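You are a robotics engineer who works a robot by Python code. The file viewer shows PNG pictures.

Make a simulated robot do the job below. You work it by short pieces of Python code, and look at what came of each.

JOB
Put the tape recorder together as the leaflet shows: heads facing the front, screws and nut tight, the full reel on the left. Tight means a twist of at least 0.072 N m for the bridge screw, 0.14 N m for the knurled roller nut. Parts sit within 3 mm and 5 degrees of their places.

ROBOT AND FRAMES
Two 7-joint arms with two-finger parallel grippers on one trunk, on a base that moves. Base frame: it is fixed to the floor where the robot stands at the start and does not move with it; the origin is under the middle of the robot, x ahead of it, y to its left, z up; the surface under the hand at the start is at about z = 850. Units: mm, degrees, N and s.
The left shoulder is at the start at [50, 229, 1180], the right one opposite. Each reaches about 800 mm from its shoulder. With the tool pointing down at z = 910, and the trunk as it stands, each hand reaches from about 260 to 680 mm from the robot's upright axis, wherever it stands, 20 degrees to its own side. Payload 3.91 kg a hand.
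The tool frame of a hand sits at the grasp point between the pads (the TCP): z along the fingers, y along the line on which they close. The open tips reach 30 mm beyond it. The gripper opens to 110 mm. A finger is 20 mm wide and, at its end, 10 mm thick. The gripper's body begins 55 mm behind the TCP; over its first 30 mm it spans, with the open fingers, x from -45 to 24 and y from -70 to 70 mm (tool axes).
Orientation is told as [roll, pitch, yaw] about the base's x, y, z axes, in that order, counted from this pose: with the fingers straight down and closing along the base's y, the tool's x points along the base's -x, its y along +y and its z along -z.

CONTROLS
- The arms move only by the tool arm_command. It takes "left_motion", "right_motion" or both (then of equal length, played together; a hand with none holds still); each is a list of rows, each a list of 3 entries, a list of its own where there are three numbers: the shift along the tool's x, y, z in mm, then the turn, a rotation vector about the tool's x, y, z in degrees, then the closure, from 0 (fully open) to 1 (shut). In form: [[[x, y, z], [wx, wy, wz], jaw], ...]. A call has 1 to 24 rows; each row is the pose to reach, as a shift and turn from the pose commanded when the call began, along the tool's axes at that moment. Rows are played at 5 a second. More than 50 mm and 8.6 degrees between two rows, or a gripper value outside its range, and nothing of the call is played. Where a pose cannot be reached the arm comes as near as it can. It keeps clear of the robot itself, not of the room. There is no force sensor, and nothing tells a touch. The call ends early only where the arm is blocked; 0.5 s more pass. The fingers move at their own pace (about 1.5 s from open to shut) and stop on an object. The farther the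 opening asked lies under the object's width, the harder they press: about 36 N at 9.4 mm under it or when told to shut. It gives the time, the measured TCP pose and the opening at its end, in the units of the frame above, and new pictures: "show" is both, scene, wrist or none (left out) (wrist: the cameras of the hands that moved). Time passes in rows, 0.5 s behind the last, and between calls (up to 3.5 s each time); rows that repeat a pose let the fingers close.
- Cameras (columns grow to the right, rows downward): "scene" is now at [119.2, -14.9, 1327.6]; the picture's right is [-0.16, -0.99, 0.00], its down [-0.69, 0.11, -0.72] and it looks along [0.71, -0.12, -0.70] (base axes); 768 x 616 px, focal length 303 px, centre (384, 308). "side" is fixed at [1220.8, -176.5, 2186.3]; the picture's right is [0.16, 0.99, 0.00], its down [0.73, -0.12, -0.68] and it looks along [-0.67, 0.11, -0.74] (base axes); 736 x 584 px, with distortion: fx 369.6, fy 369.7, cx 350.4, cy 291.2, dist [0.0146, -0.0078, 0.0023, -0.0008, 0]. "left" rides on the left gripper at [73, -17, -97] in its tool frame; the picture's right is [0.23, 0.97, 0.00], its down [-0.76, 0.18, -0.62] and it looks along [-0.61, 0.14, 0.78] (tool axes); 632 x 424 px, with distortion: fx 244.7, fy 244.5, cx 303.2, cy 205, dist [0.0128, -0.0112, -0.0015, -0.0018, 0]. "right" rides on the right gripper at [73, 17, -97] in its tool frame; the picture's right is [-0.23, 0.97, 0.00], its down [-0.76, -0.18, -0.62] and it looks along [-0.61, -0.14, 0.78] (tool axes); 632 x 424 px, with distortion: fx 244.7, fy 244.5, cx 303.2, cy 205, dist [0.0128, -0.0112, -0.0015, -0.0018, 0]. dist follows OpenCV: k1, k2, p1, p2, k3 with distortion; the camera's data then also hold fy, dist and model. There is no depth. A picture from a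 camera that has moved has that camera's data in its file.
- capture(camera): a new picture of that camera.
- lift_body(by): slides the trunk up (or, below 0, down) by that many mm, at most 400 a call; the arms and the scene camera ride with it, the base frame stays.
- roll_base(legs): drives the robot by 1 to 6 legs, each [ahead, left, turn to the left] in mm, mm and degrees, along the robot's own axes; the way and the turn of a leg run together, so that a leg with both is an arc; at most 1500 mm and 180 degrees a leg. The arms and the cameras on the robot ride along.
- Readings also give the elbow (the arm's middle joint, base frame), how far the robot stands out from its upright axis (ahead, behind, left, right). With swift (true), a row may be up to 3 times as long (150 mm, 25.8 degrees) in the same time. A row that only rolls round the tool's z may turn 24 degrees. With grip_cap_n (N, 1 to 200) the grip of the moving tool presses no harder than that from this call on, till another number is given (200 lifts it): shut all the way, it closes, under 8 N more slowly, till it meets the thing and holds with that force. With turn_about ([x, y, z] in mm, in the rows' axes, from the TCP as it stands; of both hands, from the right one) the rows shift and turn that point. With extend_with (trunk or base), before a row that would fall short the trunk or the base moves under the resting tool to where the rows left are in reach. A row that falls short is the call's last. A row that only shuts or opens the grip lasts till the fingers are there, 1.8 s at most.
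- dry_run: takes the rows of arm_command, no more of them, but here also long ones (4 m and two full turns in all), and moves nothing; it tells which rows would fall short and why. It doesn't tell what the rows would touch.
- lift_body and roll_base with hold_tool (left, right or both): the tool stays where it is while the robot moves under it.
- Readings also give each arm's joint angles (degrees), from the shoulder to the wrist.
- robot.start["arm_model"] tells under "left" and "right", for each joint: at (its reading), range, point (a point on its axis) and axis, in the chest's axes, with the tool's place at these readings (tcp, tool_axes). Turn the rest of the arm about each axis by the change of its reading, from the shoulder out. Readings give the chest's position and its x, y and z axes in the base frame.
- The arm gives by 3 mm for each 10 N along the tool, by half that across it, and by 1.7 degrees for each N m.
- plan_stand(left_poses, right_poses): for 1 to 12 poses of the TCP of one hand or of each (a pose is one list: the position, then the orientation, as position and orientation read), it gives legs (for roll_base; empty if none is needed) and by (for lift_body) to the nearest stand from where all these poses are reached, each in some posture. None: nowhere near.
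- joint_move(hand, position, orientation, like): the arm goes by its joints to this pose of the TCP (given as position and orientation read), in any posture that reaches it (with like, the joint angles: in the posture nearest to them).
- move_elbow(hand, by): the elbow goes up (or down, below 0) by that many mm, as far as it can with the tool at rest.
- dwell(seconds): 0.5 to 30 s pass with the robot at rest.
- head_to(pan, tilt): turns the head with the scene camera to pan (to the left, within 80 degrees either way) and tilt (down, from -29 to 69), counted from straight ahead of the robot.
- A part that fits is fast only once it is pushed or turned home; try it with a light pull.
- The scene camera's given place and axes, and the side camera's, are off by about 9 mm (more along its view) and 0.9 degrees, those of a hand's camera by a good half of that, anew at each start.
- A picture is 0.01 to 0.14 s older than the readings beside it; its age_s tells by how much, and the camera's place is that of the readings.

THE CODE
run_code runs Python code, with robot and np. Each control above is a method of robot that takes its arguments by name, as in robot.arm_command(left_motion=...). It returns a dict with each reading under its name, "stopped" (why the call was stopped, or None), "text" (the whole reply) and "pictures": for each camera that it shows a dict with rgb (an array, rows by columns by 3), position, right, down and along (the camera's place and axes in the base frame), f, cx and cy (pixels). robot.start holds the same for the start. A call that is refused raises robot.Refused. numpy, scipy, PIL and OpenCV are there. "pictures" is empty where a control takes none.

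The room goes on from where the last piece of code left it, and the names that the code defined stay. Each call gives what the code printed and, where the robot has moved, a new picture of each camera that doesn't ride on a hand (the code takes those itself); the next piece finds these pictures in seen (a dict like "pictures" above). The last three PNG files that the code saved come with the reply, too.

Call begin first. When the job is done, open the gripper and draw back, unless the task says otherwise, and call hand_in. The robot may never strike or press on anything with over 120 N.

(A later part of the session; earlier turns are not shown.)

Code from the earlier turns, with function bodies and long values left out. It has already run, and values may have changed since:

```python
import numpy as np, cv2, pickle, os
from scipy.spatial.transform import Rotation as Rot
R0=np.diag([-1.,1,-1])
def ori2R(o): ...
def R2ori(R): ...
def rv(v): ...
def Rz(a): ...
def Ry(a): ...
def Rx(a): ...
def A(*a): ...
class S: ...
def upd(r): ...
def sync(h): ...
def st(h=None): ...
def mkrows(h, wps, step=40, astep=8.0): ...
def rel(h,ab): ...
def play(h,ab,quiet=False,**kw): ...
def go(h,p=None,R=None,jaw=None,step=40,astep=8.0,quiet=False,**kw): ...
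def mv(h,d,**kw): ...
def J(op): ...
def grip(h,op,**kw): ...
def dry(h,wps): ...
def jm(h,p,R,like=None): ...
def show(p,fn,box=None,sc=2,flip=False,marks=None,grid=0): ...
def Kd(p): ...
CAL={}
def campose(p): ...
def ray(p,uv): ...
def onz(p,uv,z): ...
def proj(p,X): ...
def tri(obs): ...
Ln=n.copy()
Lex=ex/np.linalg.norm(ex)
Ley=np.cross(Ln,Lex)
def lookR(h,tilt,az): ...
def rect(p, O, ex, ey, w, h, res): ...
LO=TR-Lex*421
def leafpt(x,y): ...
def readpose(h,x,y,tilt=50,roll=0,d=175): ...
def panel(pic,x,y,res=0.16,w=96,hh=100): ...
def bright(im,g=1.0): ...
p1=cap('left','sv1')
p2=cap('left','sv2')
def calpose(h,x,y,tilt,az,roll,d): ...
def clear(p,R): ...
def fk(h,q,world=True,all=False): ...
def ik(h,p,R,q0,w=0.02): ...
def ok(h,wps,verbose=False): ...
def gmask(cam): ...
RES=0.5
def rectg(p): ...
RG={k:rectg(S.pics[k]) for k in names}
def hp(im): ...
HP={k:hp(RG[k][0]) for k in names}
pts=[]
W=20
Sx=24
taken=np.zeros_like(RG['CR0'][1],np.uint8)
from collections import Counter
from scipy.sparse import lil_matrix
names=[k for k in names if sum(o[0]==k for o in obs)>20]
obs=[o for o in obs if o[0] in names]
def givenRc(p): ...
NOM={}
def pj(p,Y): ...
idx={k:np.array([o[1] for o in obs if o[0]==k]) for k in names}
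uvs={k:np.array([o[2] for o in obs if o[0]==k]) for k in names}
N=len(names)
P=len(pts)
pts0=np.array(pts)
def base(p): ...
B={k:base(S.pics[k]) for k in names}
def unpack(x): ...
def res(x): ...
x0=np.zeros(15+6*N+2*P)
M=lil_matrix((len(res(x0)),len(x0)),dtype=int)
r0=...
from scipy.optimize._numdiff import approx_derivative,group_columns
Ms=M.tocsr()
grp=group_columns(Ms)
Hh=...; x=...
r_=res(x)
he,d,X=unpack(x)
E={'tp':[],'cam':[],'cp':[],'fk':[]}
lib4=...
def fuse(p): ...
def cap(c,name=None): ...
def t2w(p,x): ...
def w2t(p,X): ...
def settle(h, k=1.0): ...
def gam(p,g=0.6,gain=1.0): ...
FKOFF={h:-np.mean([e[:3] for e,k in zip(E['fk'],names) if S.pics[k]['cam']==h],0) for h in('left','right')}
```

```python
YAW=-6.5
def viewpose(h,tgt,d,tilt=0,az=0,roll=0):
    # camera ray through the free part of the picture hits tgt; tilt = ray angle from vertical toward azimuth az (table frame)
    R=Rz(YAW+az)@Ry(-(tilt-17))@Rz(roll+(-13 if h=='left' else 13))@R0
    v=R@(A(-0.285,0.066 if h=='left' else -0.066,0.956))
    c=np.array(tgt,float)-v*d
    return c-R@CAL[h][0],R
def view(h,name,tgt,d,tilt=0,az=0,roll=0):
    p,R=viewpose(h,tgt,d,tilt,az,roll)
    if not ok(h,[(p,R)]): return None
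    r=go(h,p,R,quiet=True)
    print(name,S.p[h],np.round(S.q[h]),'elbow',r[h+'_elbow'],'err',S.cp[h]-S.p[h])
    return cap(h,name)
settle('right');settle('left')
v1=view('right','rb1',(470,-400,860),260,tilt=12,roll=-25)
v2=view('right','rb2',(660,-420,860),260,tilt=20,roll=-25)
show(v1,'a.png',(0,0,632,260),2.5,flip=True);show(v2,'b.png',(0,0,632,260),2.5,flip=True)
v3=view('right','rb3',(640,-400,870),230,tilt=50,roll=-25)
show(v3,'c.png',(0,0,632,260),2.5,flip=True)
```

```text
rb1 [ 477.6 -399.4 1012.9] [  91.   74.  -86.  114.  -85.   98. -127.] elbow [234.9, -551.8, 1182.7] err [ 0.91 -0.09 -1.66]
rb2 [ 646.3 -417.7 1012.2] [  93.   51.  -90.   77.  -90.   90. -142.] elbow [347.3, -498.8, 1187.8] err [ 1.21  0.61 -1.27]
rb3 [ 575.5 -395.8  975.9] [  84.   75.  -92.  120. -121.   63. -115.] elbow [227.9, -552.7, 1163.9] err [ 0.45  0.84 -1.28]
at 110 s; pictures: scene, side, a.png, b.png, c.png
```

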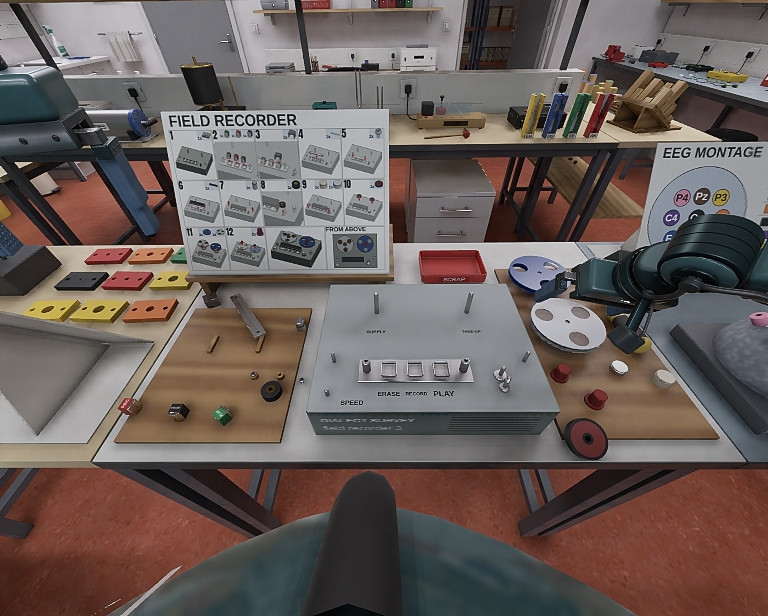

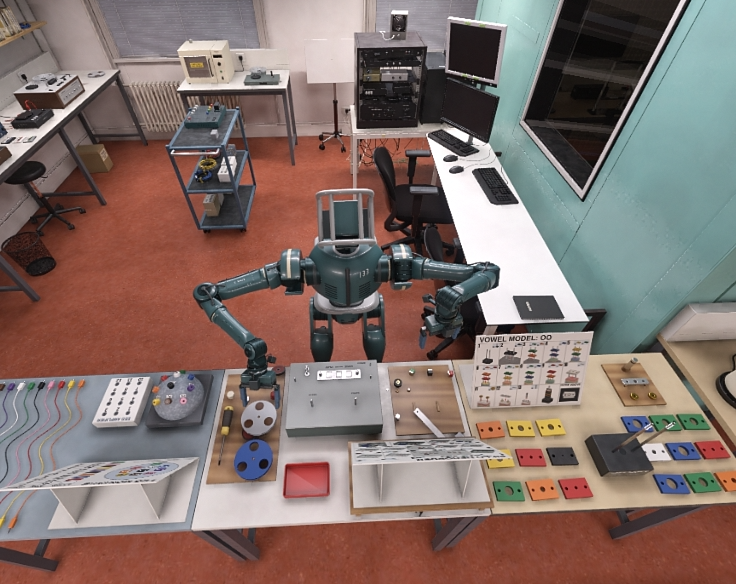

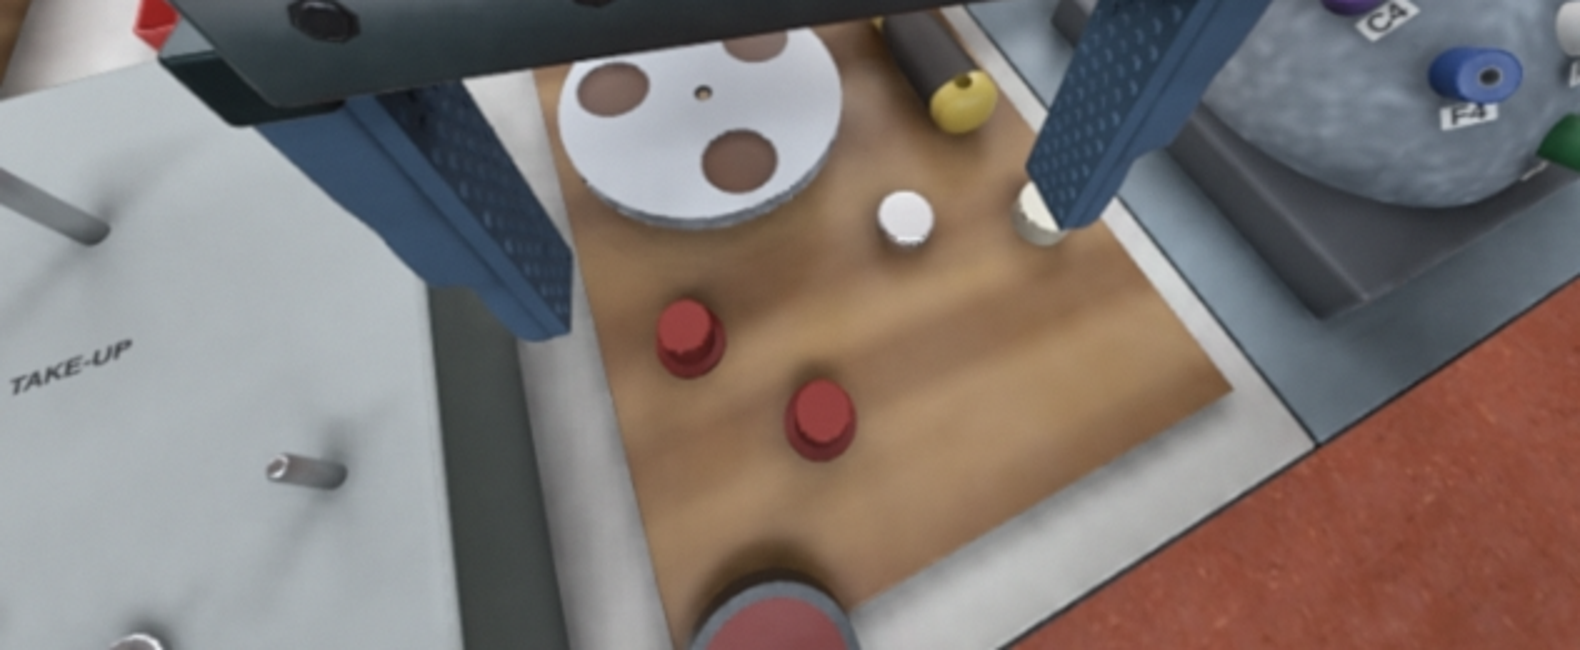

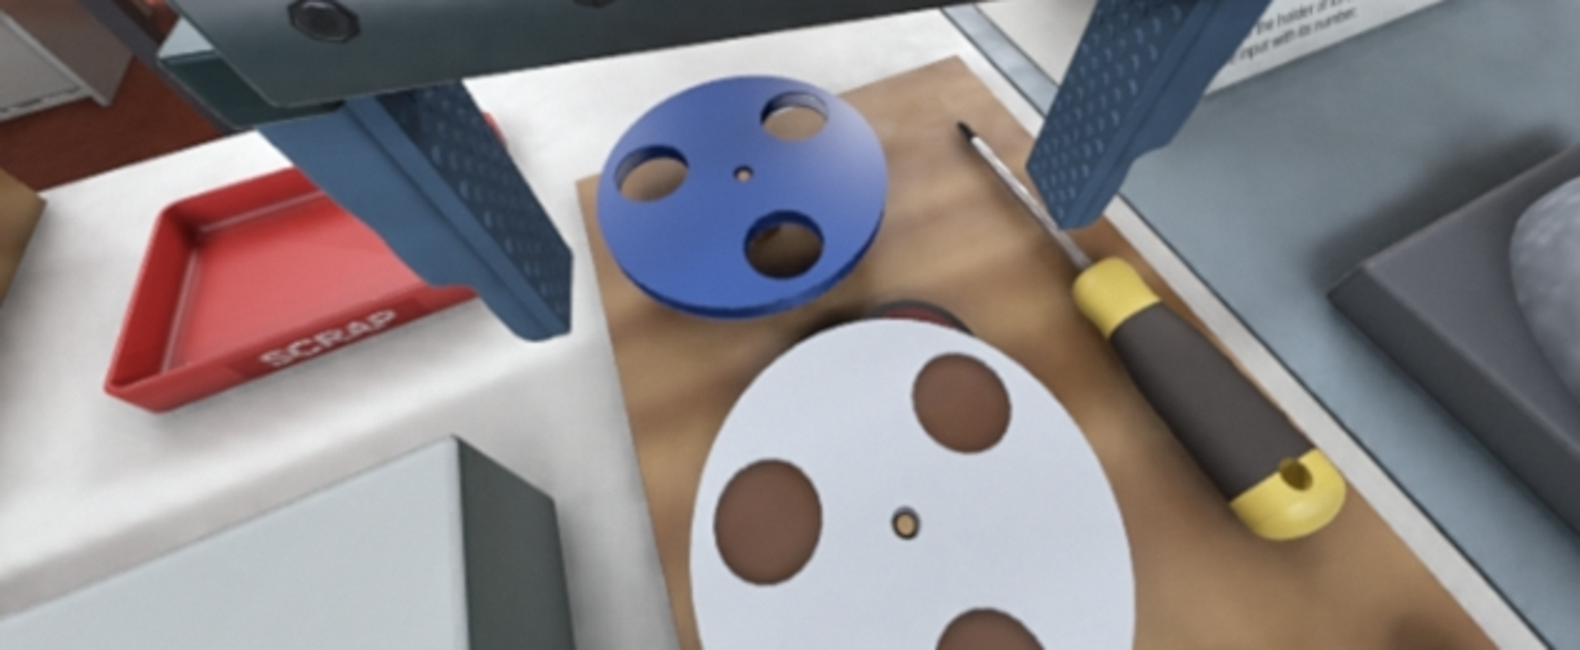

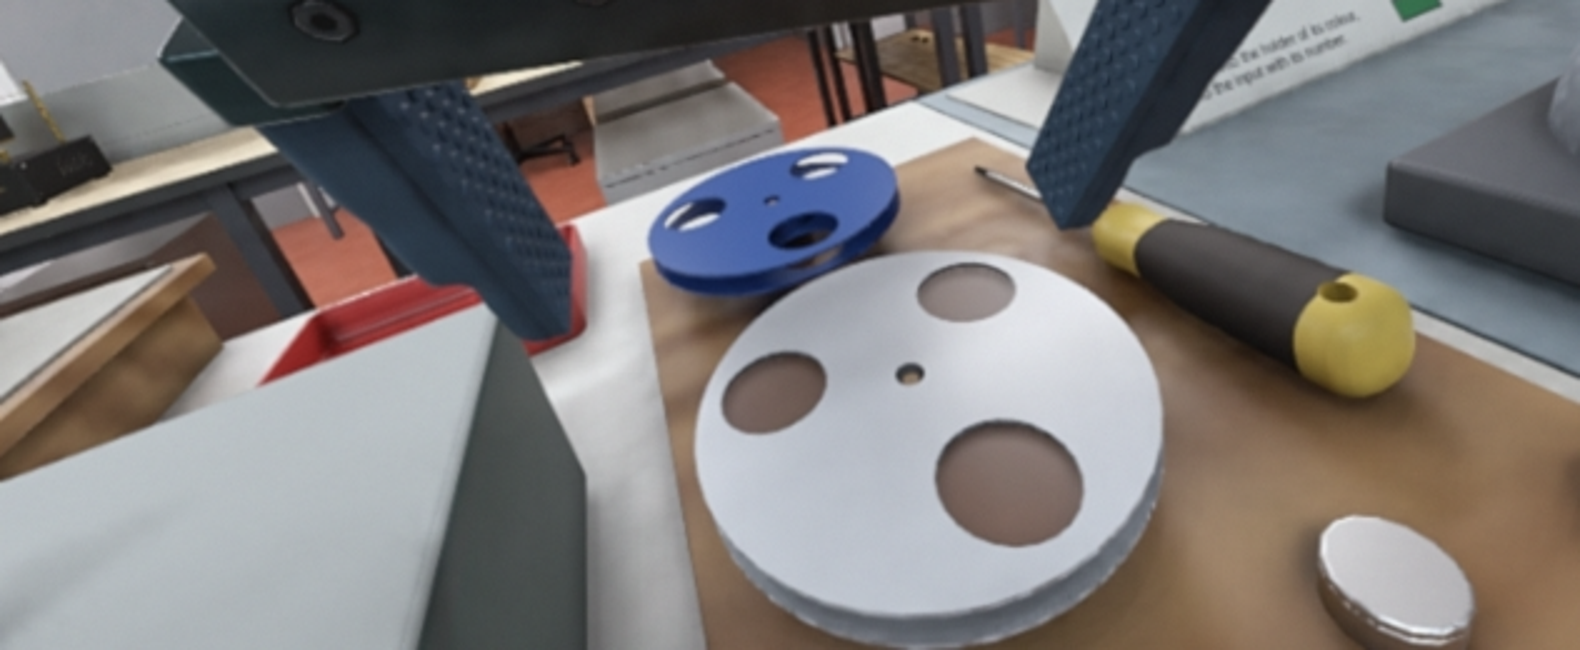

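```python
go('right',A(575,-380,1060))
d1=view('right','dk1',(530,-125,935),210,tilt=8,roll=-25)
d2=view('right','dk2',(530,-125,935),200,tilt=50,roll=-13)
d3=view('right','dk3',(600,-135,935),300,tilt=12,roll=-25)
for d,fn in((d1,'a.png'),(d2,'b.png'),(d3,'c.png')):
    if d: show(d,fn,(0,0,632,260),2.5,flip=True)
```

```text
right p [ 574.8 -380.9 1059.6] o [  7.4 -31.8 -20.7] op 110.2 q [  92   73  -85  121 -110   75 -118] cmd-p [0.2 0.9 0.4]
dk1 [ 554.4 -132.6 1036.7] [ 94.  25. -86.  96. -77.  98. -96.] elbow [436.7, -396.6, 1195.2] err [-0.56  0.14 -0.7 ]
dk2 [ 489.1 -123.3 1022. ] [  98.   28.  -95.  137. -118.   95.  -71.] elbow [426.1, -406.1, 1210.7] err [-0.32 -0.55 -1.56]
dk3 [ 602.4 -126.2 1125.9] [ 105.   19.  -86.   80.  -72.  104. -104.] elbow [440.6, -362.4, 1255.5] err [-0.51 -2.55 -0.64]
at 116 s; pictures: scene, side, a.png, b.png, c.png
```

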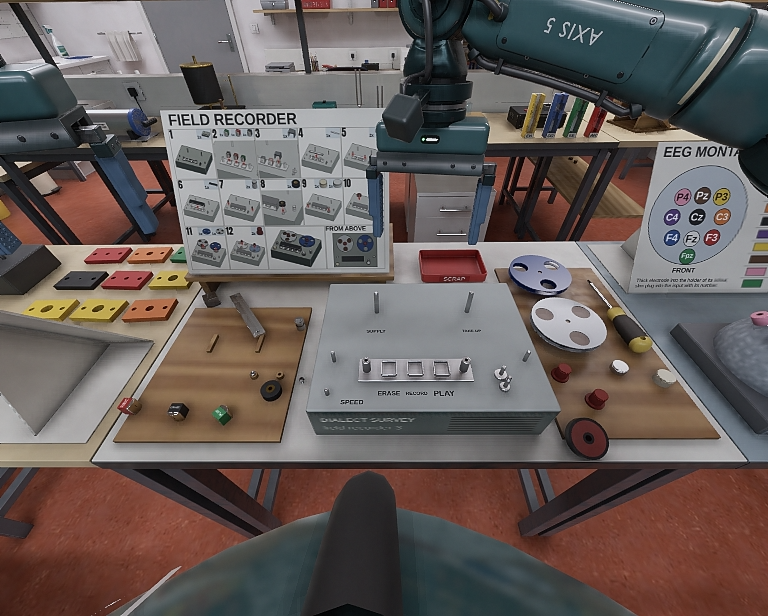

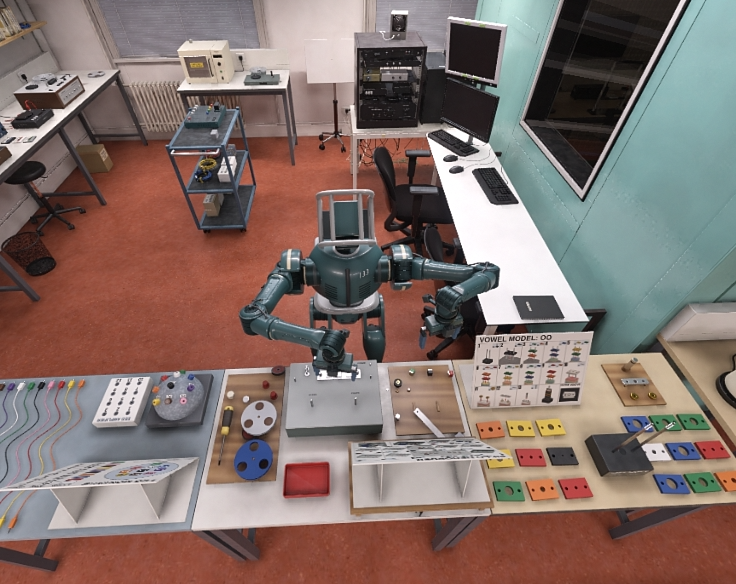

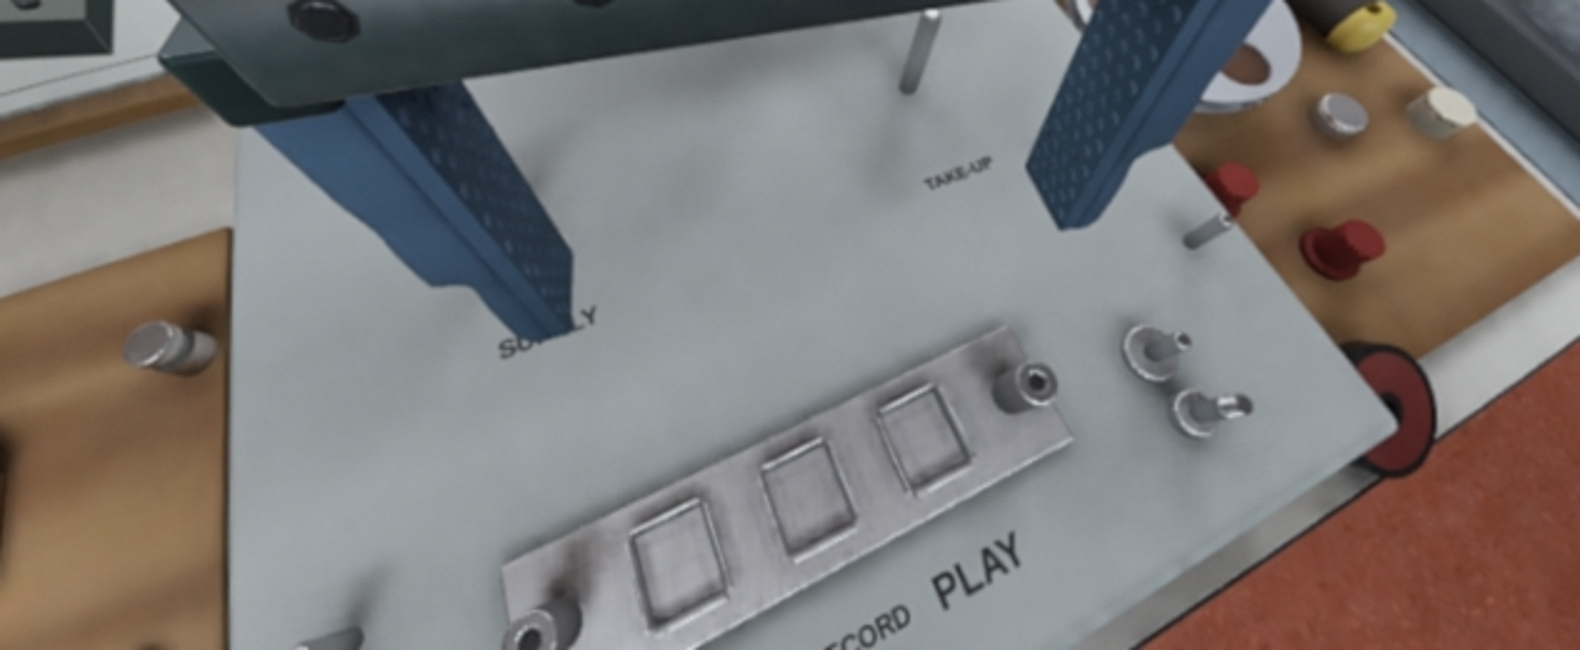

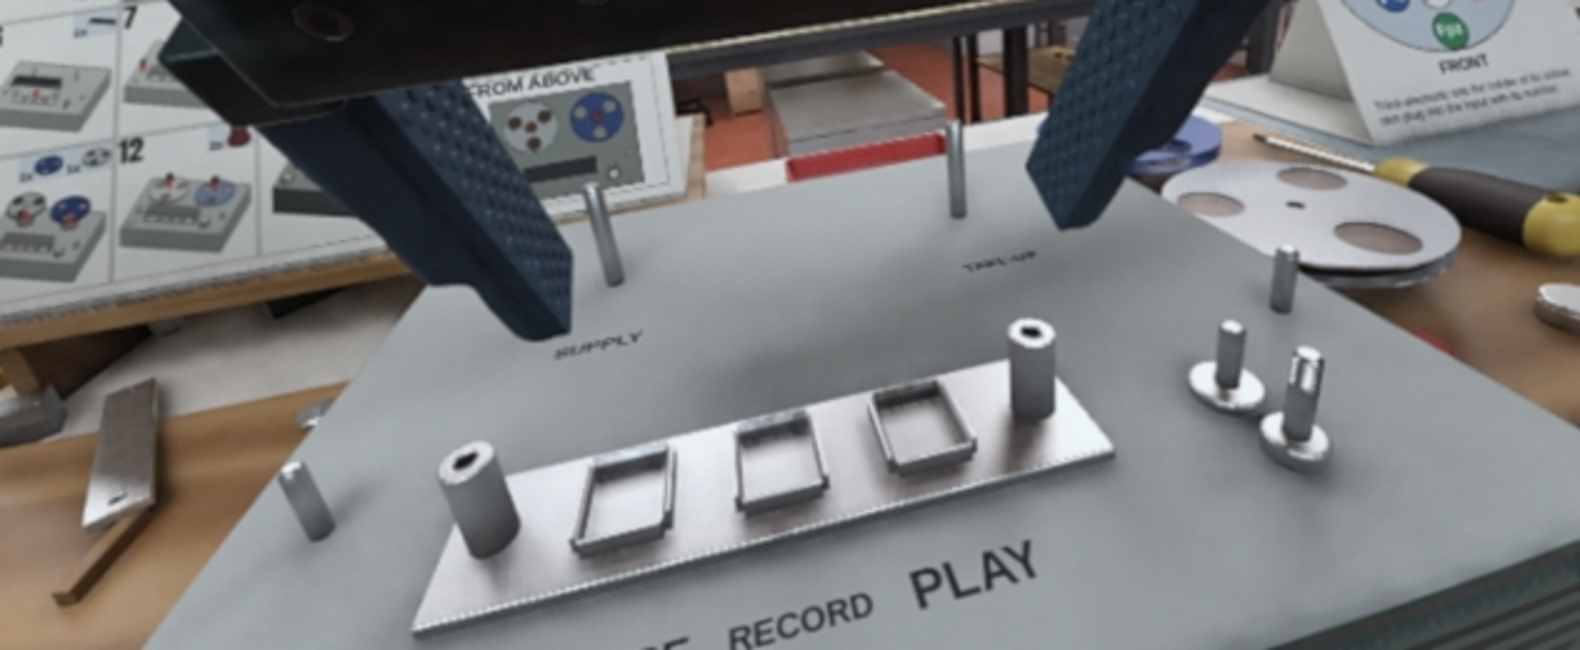

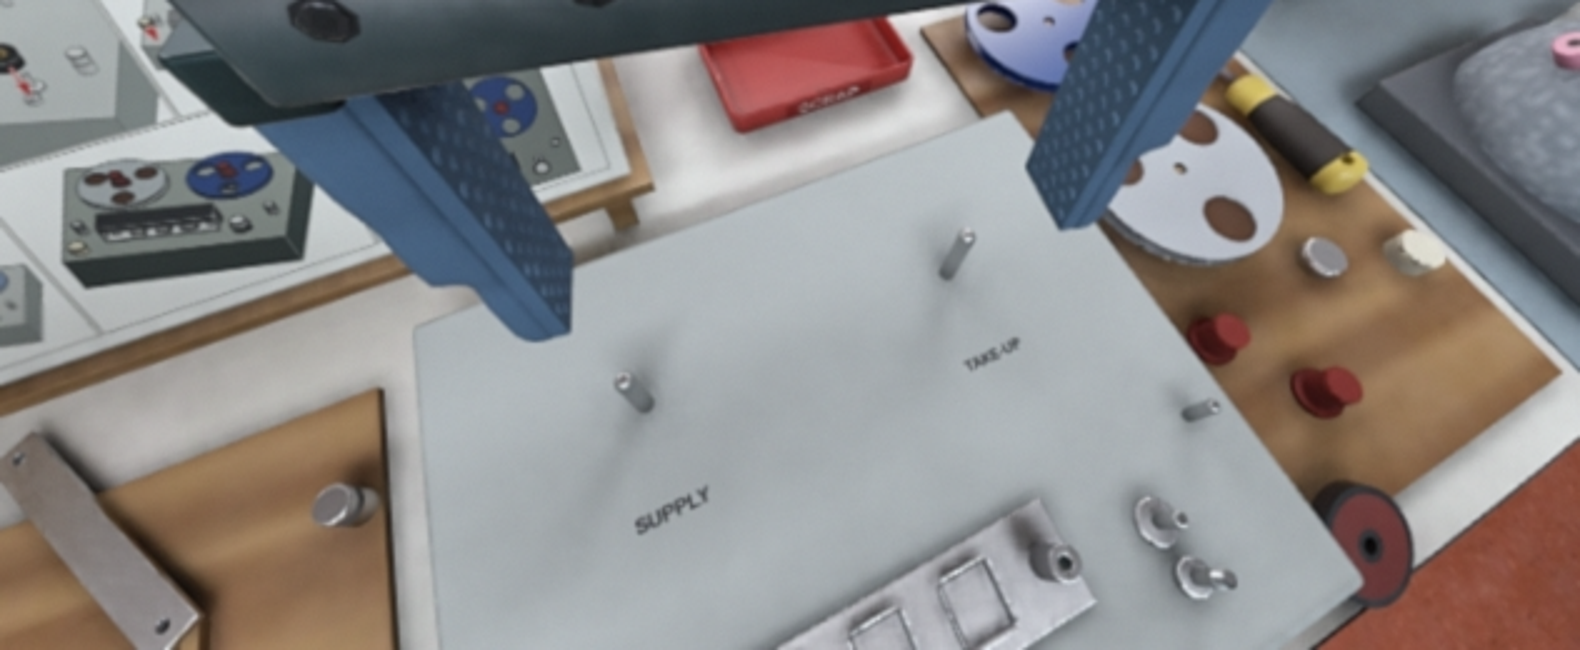

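```python
def F(X,Y): return (632-X/2.5-0.5,260-Y/2.5-0.5)
def T3(*a):
    X,e=tri([(p,F(*uv)) for p,uv in a]);return X,np.round(e,1)
feat={
'postR':[(d1,(1037,381)),(d2,(1031,331)),(d3,(1065,561))],
'postL':[(d1,(530,641)),(d2,(467,461))],
'plateFR':[(d1,(1073,438)),(d2,(1114,450)),(d3,(1095,601))],
'spinR':[(d1,(932,14)),(d2,(954,122)),(d3,(968,235))],
'spinL':[(d2,(592,187)),(d3,(624,380))],
'guideR':[(d1,(1228,221)),(d2,(1286,250)),(d3,(1214,406))],
'capstan':[(d1,(1184,340)),(d2,(1232,326)),(d3,(1181,518))],
'roller':[(d1,(1243,406)),(d2,(1306,353)),(d3,(1229,579))],
'deckFR':[(d1,(1397,427)),(d3,(1362,583))],
'deckBR':[(v2,(455,435)),(v3,(498,315)),(d3,(1010,111))],
'deckBL':[(d2,(430,283)),(d3,(414,329))],
'boardL_BR':[(d1,(230,228)),(d3,(380,389))],
'boardR_FR':[(v1,(1233,389)),(d3,(1562,372))],
'boardR_BL':[(v2,(577,181)),(v3,(641,264)),(d3,(921,30))],
'wreel':[(v1,(704,92)),(v2,(905,523)),(v3,(909,373)),(d3,(1181,167))],
'breel':[(v2,(743,174)),(v3,(771,200)),(d3,(1048,19))],
'shelfFRtop':[(v3,(205,254)),(d2,(704,197))],
}
FT={}
for k,o in feat.items():
    X,e=T3(*o);FT[k]=X;print(k,X,e)
print(np.degrees(np.arctan2(*(FT['deckBR']-FT['deckFR'])[[1,0]])),np.degrees(np.arctan2(*(FT['postL']-FT['postR'])[[1,0]]))-90,np.degrees(np.arctan2(*(FT['deckBL']-FT['deckBR'])[[1,0]]))-90)
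```

```text
postR [ 497.46 -175.87  959.92] [0.3 0.2 0.4]
postL [514.76 -36.96 959.61] [0.2 0.2]
plateFR [ 477.24 -184.76  935.75] [0.4 0.1 0.6]
spinR [ 612.54 -218.66  978.18] [0.2 0.5 0.5]
spinL [632.18 -63.95 977.45] [0.3 0.3]
guideR [ 502.85 -271.54  954.47] [0.6 0.1 0.5]
capstan [ 482.79 -226.35  954.56] [0.4 0.1 0.5]
roller [ 462.44 -222.7   961.66] [0.4 0.5 0.5]
deckFR [ 423.64 -282.14  933.85] [0.3 0.3]
deckBR [ 676.86 -317.76  928.72] [0.9 2.1 1.7]
deckBL [729.93  32.43 908.51] [7.6 7.6]
boardL_BR [733.82  64.8  859.81] [0. 0.]
boardR_FR [ 382.38 -547.82  852.58] [0.2 0.2]
boardR_BL [ 813.21 -368.5   855.49] [1.1 0.7 1.7]
wreel [ 600.71 -416.36  892.74] [0.7 0.7 0.4 0.5]
breel [ 746.17 -434.68  891.9 ] [1.2 0.4 0.9]
shelfFRtop [ 925.95 -135.4   881.59] [39.6 39.6]
-8.007028151255952 -7.099586462060543 -8.617241107231862
at 116 s; pictures: none, as the robot has not moved
```

```python
YAW=-7.15
go('left',A(520,330,1230),[0,0,10])
l1=view('right','lb1',(540,140,860),300,tilt=25,az=60,roll=-40)
l2=view('right','lb2',(760,200,860),330,tilt=45,az=45,roll=-25)
for d,fn in((l1,'a.png'),(l2,'b.png')):
    if d: show(d,fn,(0,0,632,260),2.5,flip=True)
```

```text
left p [ 519.4  329.9 1229. ] o [-0.3  0.3 10. ] op 110.0 q [ 158   70 -124  103  -62  116 -131] cmd-p [0.6 0.1 1. ]
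lb1 [ 509.1  114.2 1046.8] [  99.  -11.  -87.   84.  -86.   86. -117.] elbow [469.5, -203.2, 1223.5] err [-1.08  0.48 -0.85]
lb2 [ 656.9  131.7 1043.4] [  95.  -12.  -91.   65. -100.   67. -132.] elbow [467.7, -201.4, 1205.6] err [-0.35  0.76 -1.61]
at 120 s; pictures: scene, side, a.png, b.png
```

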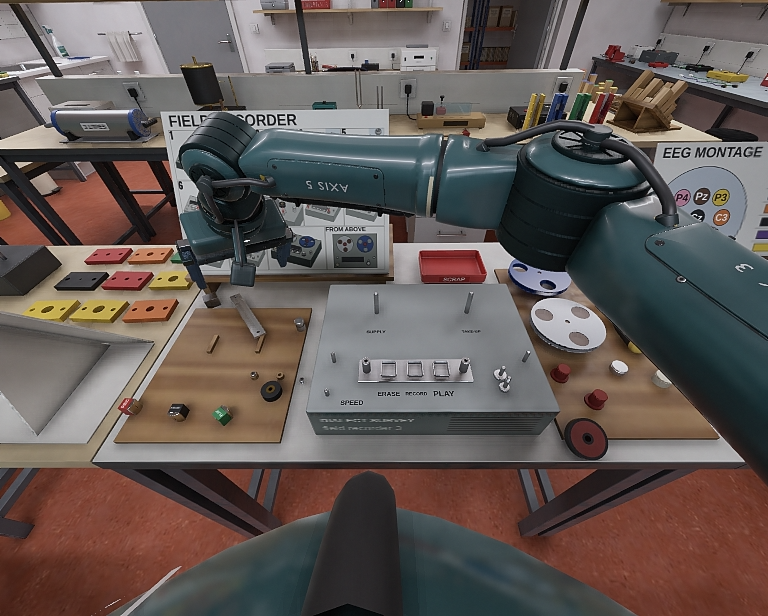

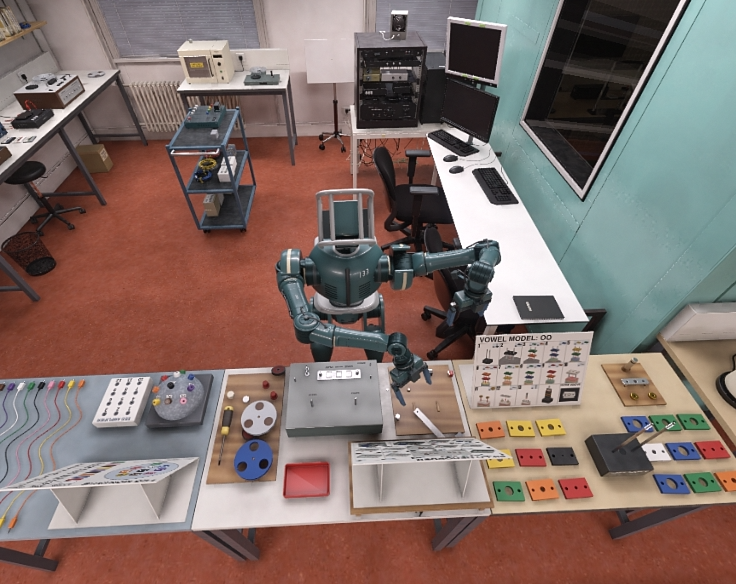

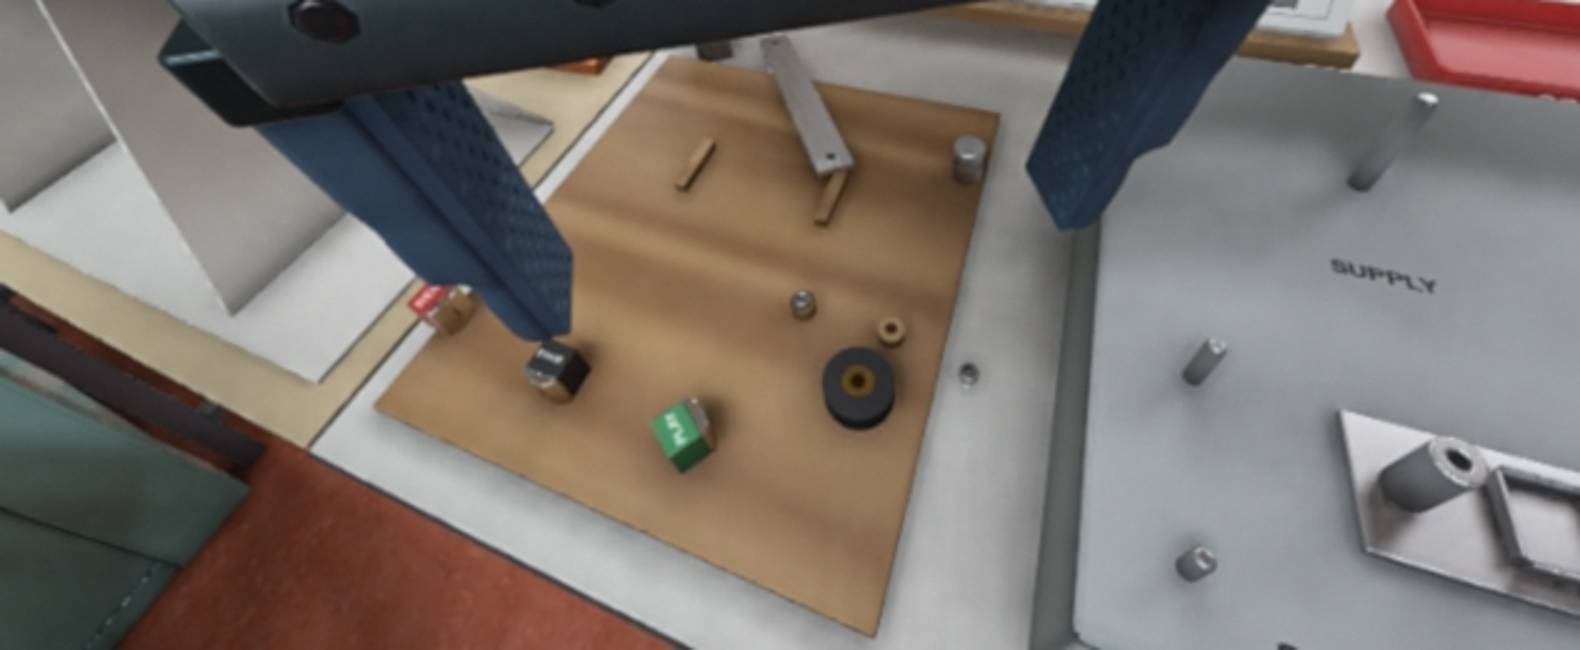

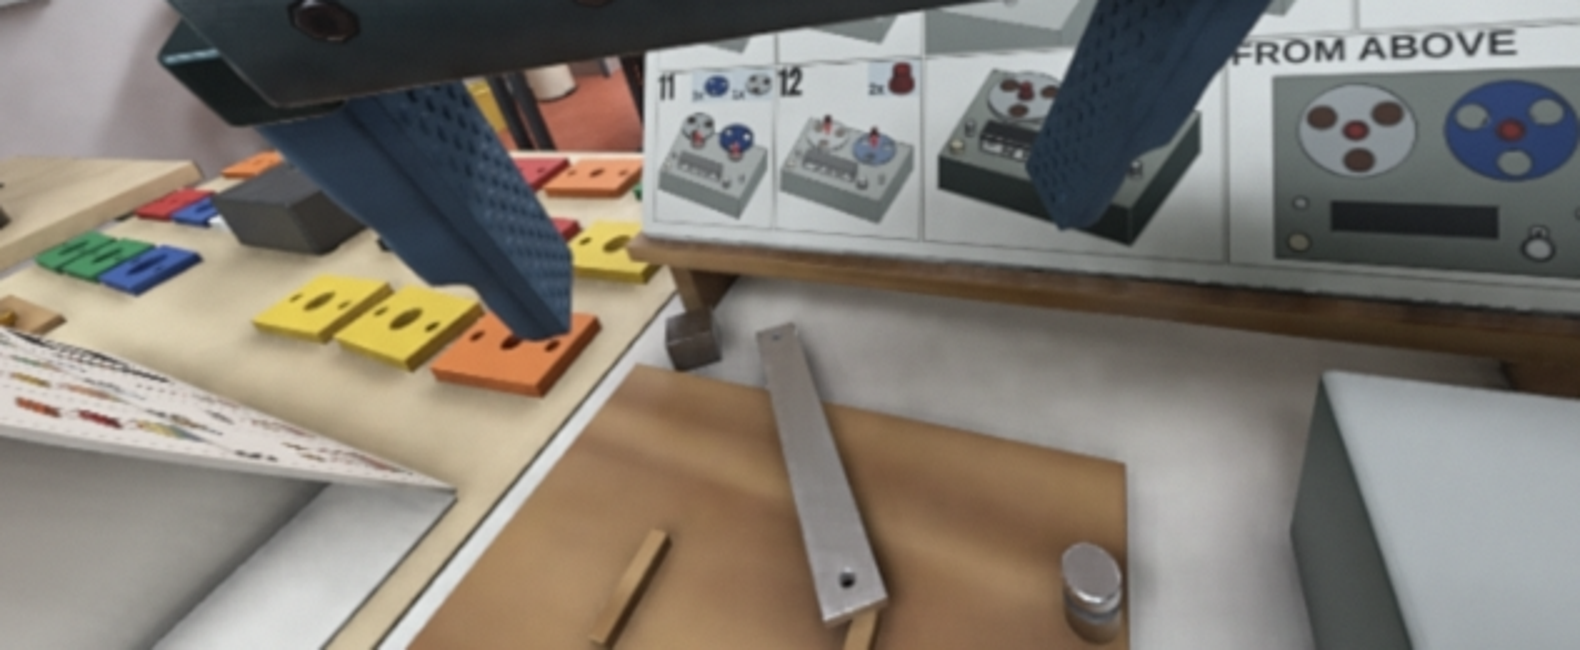

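```python
print('shelf FL top',T3((p1,(598,22)),(l2,(630,237))))
print('bridge near hole',T3((p1,(885,353)),(p2,(878,511)),(l1,(831,156)),(l2,(847,579))))
print('bridge far hole',T3((p1,(768,129)),(p2,(714,271)),(l1,(775,40)),(l2,(775,337))))
print('guide top',T3((p1,(1085,348)),(p2,(1190,503)),(l1,(968,147)),(l2,(1091,570)),(d1,(150,344))))
print('board BR',T3((p2,(1141,427)),(l1,(999,114)),(l2,(1126,464)),(d3,(380,389))))
print('board BL',T3((p2,(511,277)),(l2,(636,365))))
print('vowel corner',T3((p1,(446,283)),(l1,(553,125)),(l2,(457,489))))
go('right',A(560,-150,1130),[0,0,-7])
go('right',A(520,-380,1130),[0,0,-15])
R=Rz(YAW)@Ry(-55)@Rz(-5)@R0
c=A(545,195,925);p=c-R@CAL['left'][0];print(p)
ok('left',[(A(560,220,1150),[0,-10,0]),(p+A(0,0,100),R),(p,R)],True)
```

```text
shelf FL top (array([809.66, 322.97, 913.77]), array([1.4, 1.4]))
bridge near hole (array([671.63, 163.11, 869.6 ]), array([0.7, 0.2, 0.9, 0.1]))
bridge far hole (array([790.27, 233.74, 861.32]), array([0.3, 0.7, 1. , 0.7]))
guide top (array([680.22,  84.48, 880.48]), array([1.3, 0.5, 0.6, 1.2, 0.2]))
board BR (array([736.07,  66.16, 857.24]), array([0.5, 0.1, 0.9, 0.9]))
board BL (array([768.04, 314.27, 856.26]), array([0., 0.]))
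vowel corner (array([685.28, 367.65, 855.42]), array([1.5, 1.1, 1.3]))
right p [ 561.3 -149.2 1131. ] o [ 0.2  0.2 -7.3] op 110.2 q [ 107   28  -85   96  -73  100 -108] cmd-p [-1.3 -0.8 -1. ]
right p [ 520.1 -381.  1130.3] o [  0.3   0.2 -15.1] op 110.2 q [ 107   64  -85  104  -77  108 -129] cmd-p [-0.1  1.  -0.3]
[663.39 189.64 929.77]
left hand would fall short: row 3 (row 3: joint 5 at its end (1 is at the shoulder); short by 22.0 mm and 0.0 degrees; another posture of the arm reaches the last pose; with extend_with the robot looks for a place from which the rows are in reach)
at 124 s; pictures: scene, side
```

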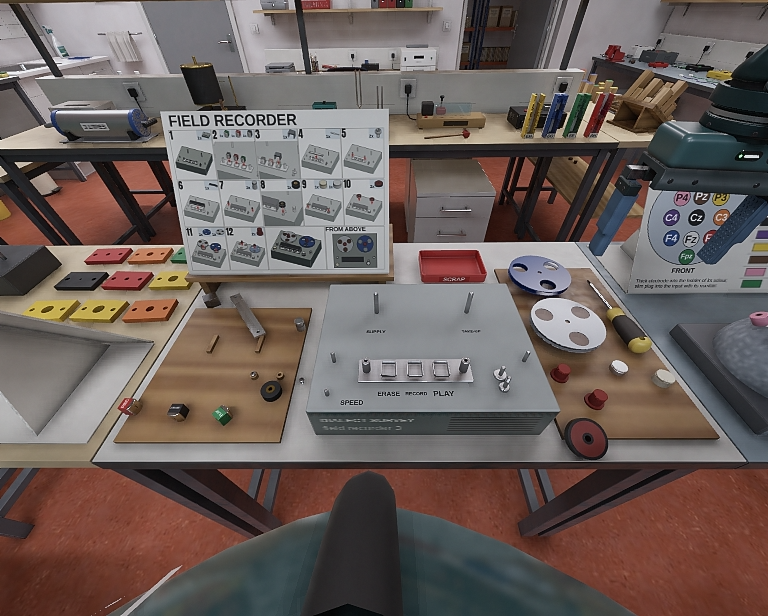

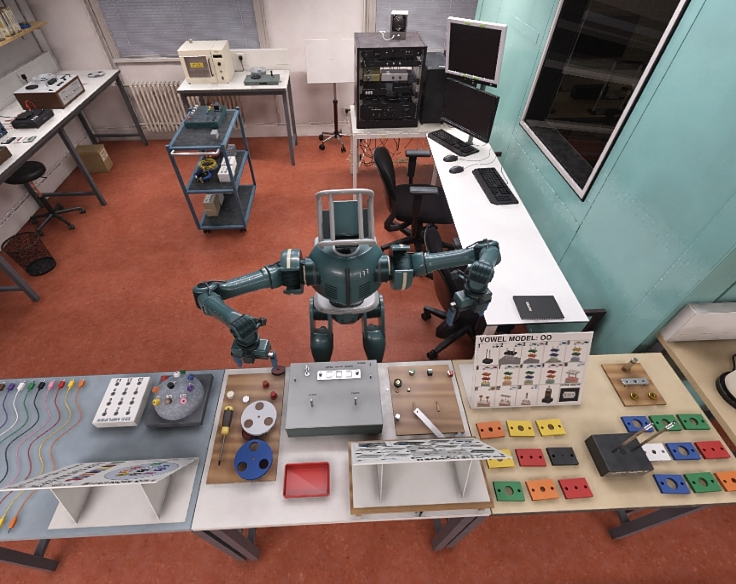

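```python
go('left',A(600,200,1150),[0,-10,0]);print(S.last['left_elbow'])
R=Rz(YAW-8)@Ry(-52)@Rz(-5)@R0
c=A(555,210,922);p=c-R@CAL['left'][0];print(p)
go('left',p+A(0,0,80),R);print(S.last['left_elbow'])
if ok('left',[(p,R)],True):
    go('left',p,R,step=20);print(S.last['left_elbow'])
    u1=cap('left','under1');show(gam(u1,0.5),'a.png',(0,0,632,260),2.5,flip=True)
```

```text
left p [ 598.7  200.6 1149.8] o [-0.2 -9.6  0.1] op 110.0 q [ 139   54 -121  109  -69   86 -126] cmd-p [ 1.3 -0.6  0.2]
[374.1, 429.4, 1316.2]
[671.57 188.19 920.58]
left p [669.7 189.2 999.6] o [  6.  -51.4 -23.1] op 110.0 q [ 107   69 -122  125 -146   46 -110] cmd-p [ 1.87 -1.01  0.98]
[373.5, 473.1, 1204.1]
every row is in reach
left p [669.5 189.9 919.1] o [  5.9 -51.5 -22.9] op 110.0 q [  91   66 -119  120 -163   43 -100] cmd-p [ 2.07 -1.71  1.48]
[386.9, 463.7, 1162.6]
at 129 s; pictures: scene, side, a.png
```

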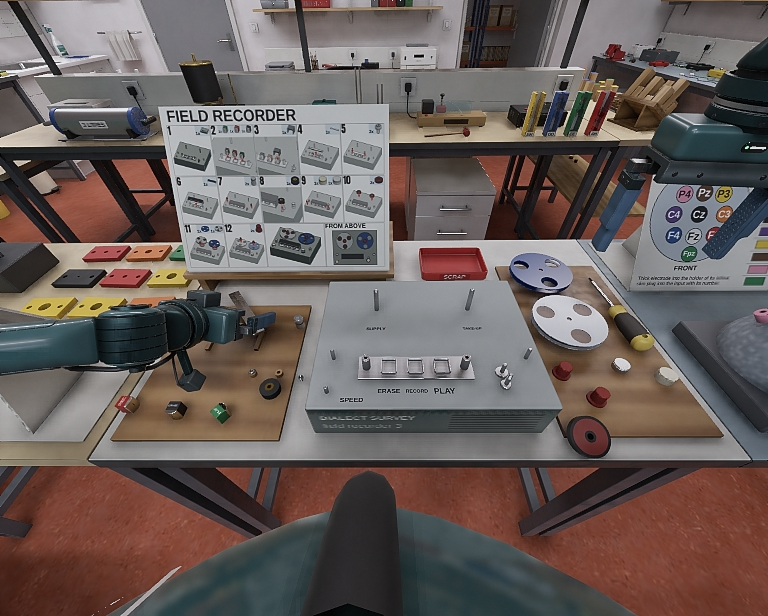

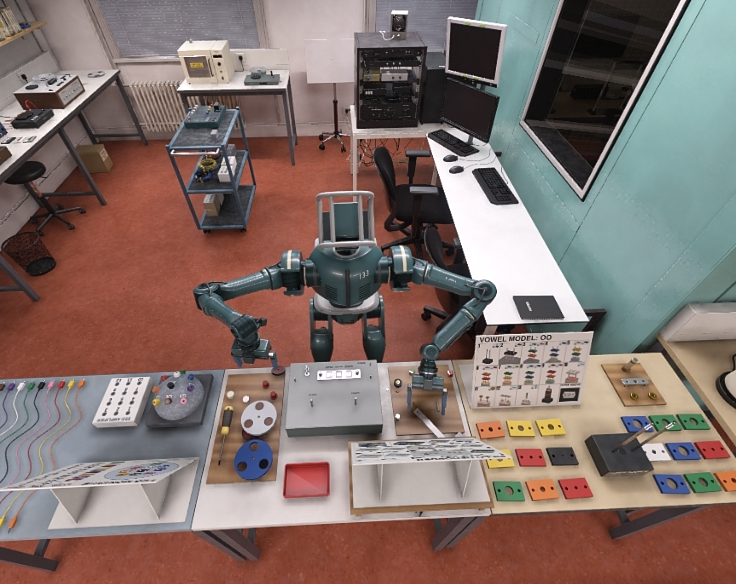

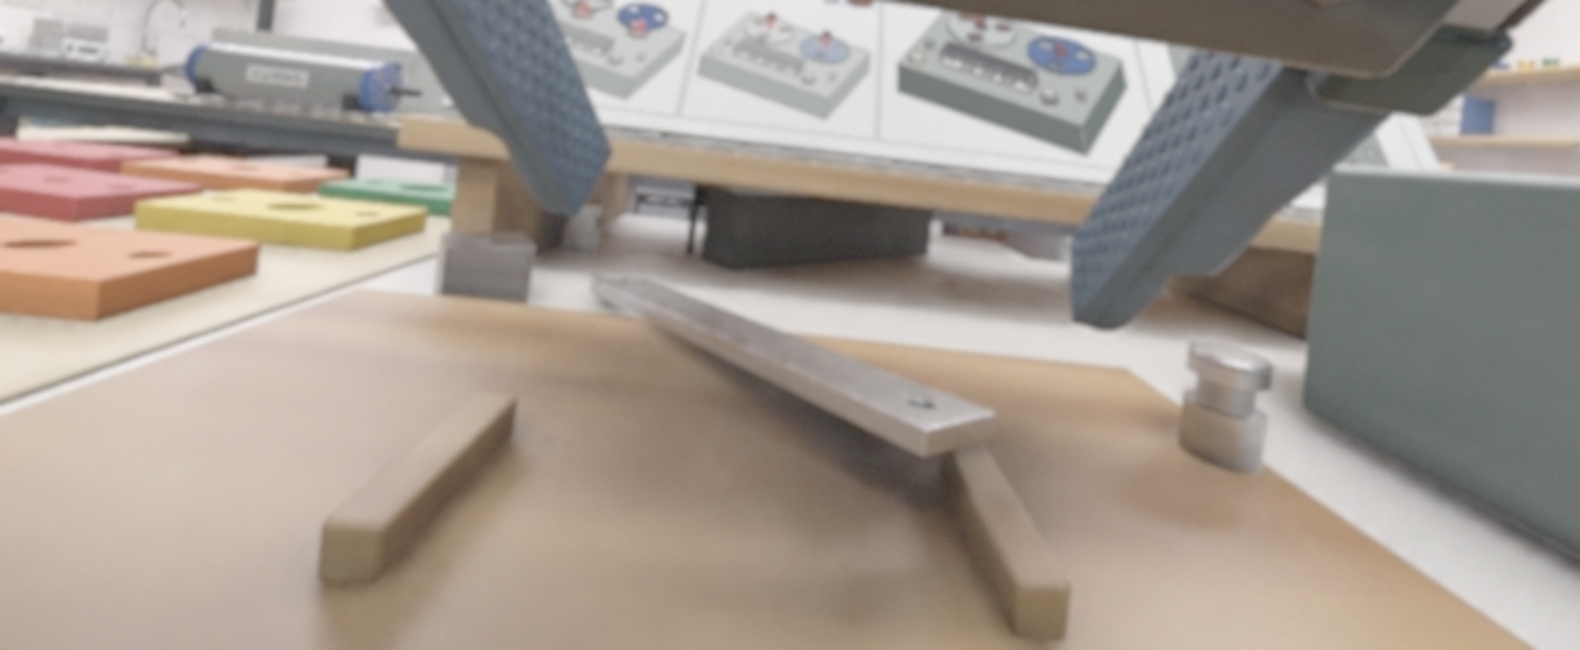

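```python
def F2(X,Y,box,sc): return (box[2]-X/sc-0.5,box[3]-Y/sc-0.5)
R=Rz(YAW-10)@Ry(-52)@Rz(-5)@R0
c=A(610,215,915);p=c-R@CAL['left'][0];print(p)
if ok('left',[(p,R)],True):
    go('left',p,R,step=20);print(S.last['left_elbow'])
    u2=cap('left','under2');show(gam(u2,0.5),'a.png',(180,120,480,230),5.3,flip=True)
R=Rz(YAW+12)@Ry(-50)@Rz(-5)@R0
c=A(600,150,918);p=c-R@CAL['left'][0];print(p)
if ok('left',[(p,R)],True):
    go('left',p,R,step=20);print(S.last['left_elbow'])
    u3=cap('left','under3');show(gam(u3,0.5),'b.png',(120,120,420,230),5.3,flip=True)
```

```text
[725.74 189.14 913.58]
every row is in reach
left p [723.6 190.1 913.4] o [  6.1 -51.3 -24.7] op 110.0 q [  92   60 -118  107 -157   35 -104] cmd-p [ 2.14 -0.96  0.18]
[415.6, 445.3, 1161.7]
[716.88 169.37 912.45]
every row is in reach
left p [714.9 171.  911.3] o [  6.  -49.5  -2.7] op 110.0 q [  87   50 -112  110 -155   64  -87] cmd-p [ 1.98 -1.63  1.15]
[452.4, 408.7, 1152.1]
at 131 s; pictures: scene, side, a.png, b.png
```

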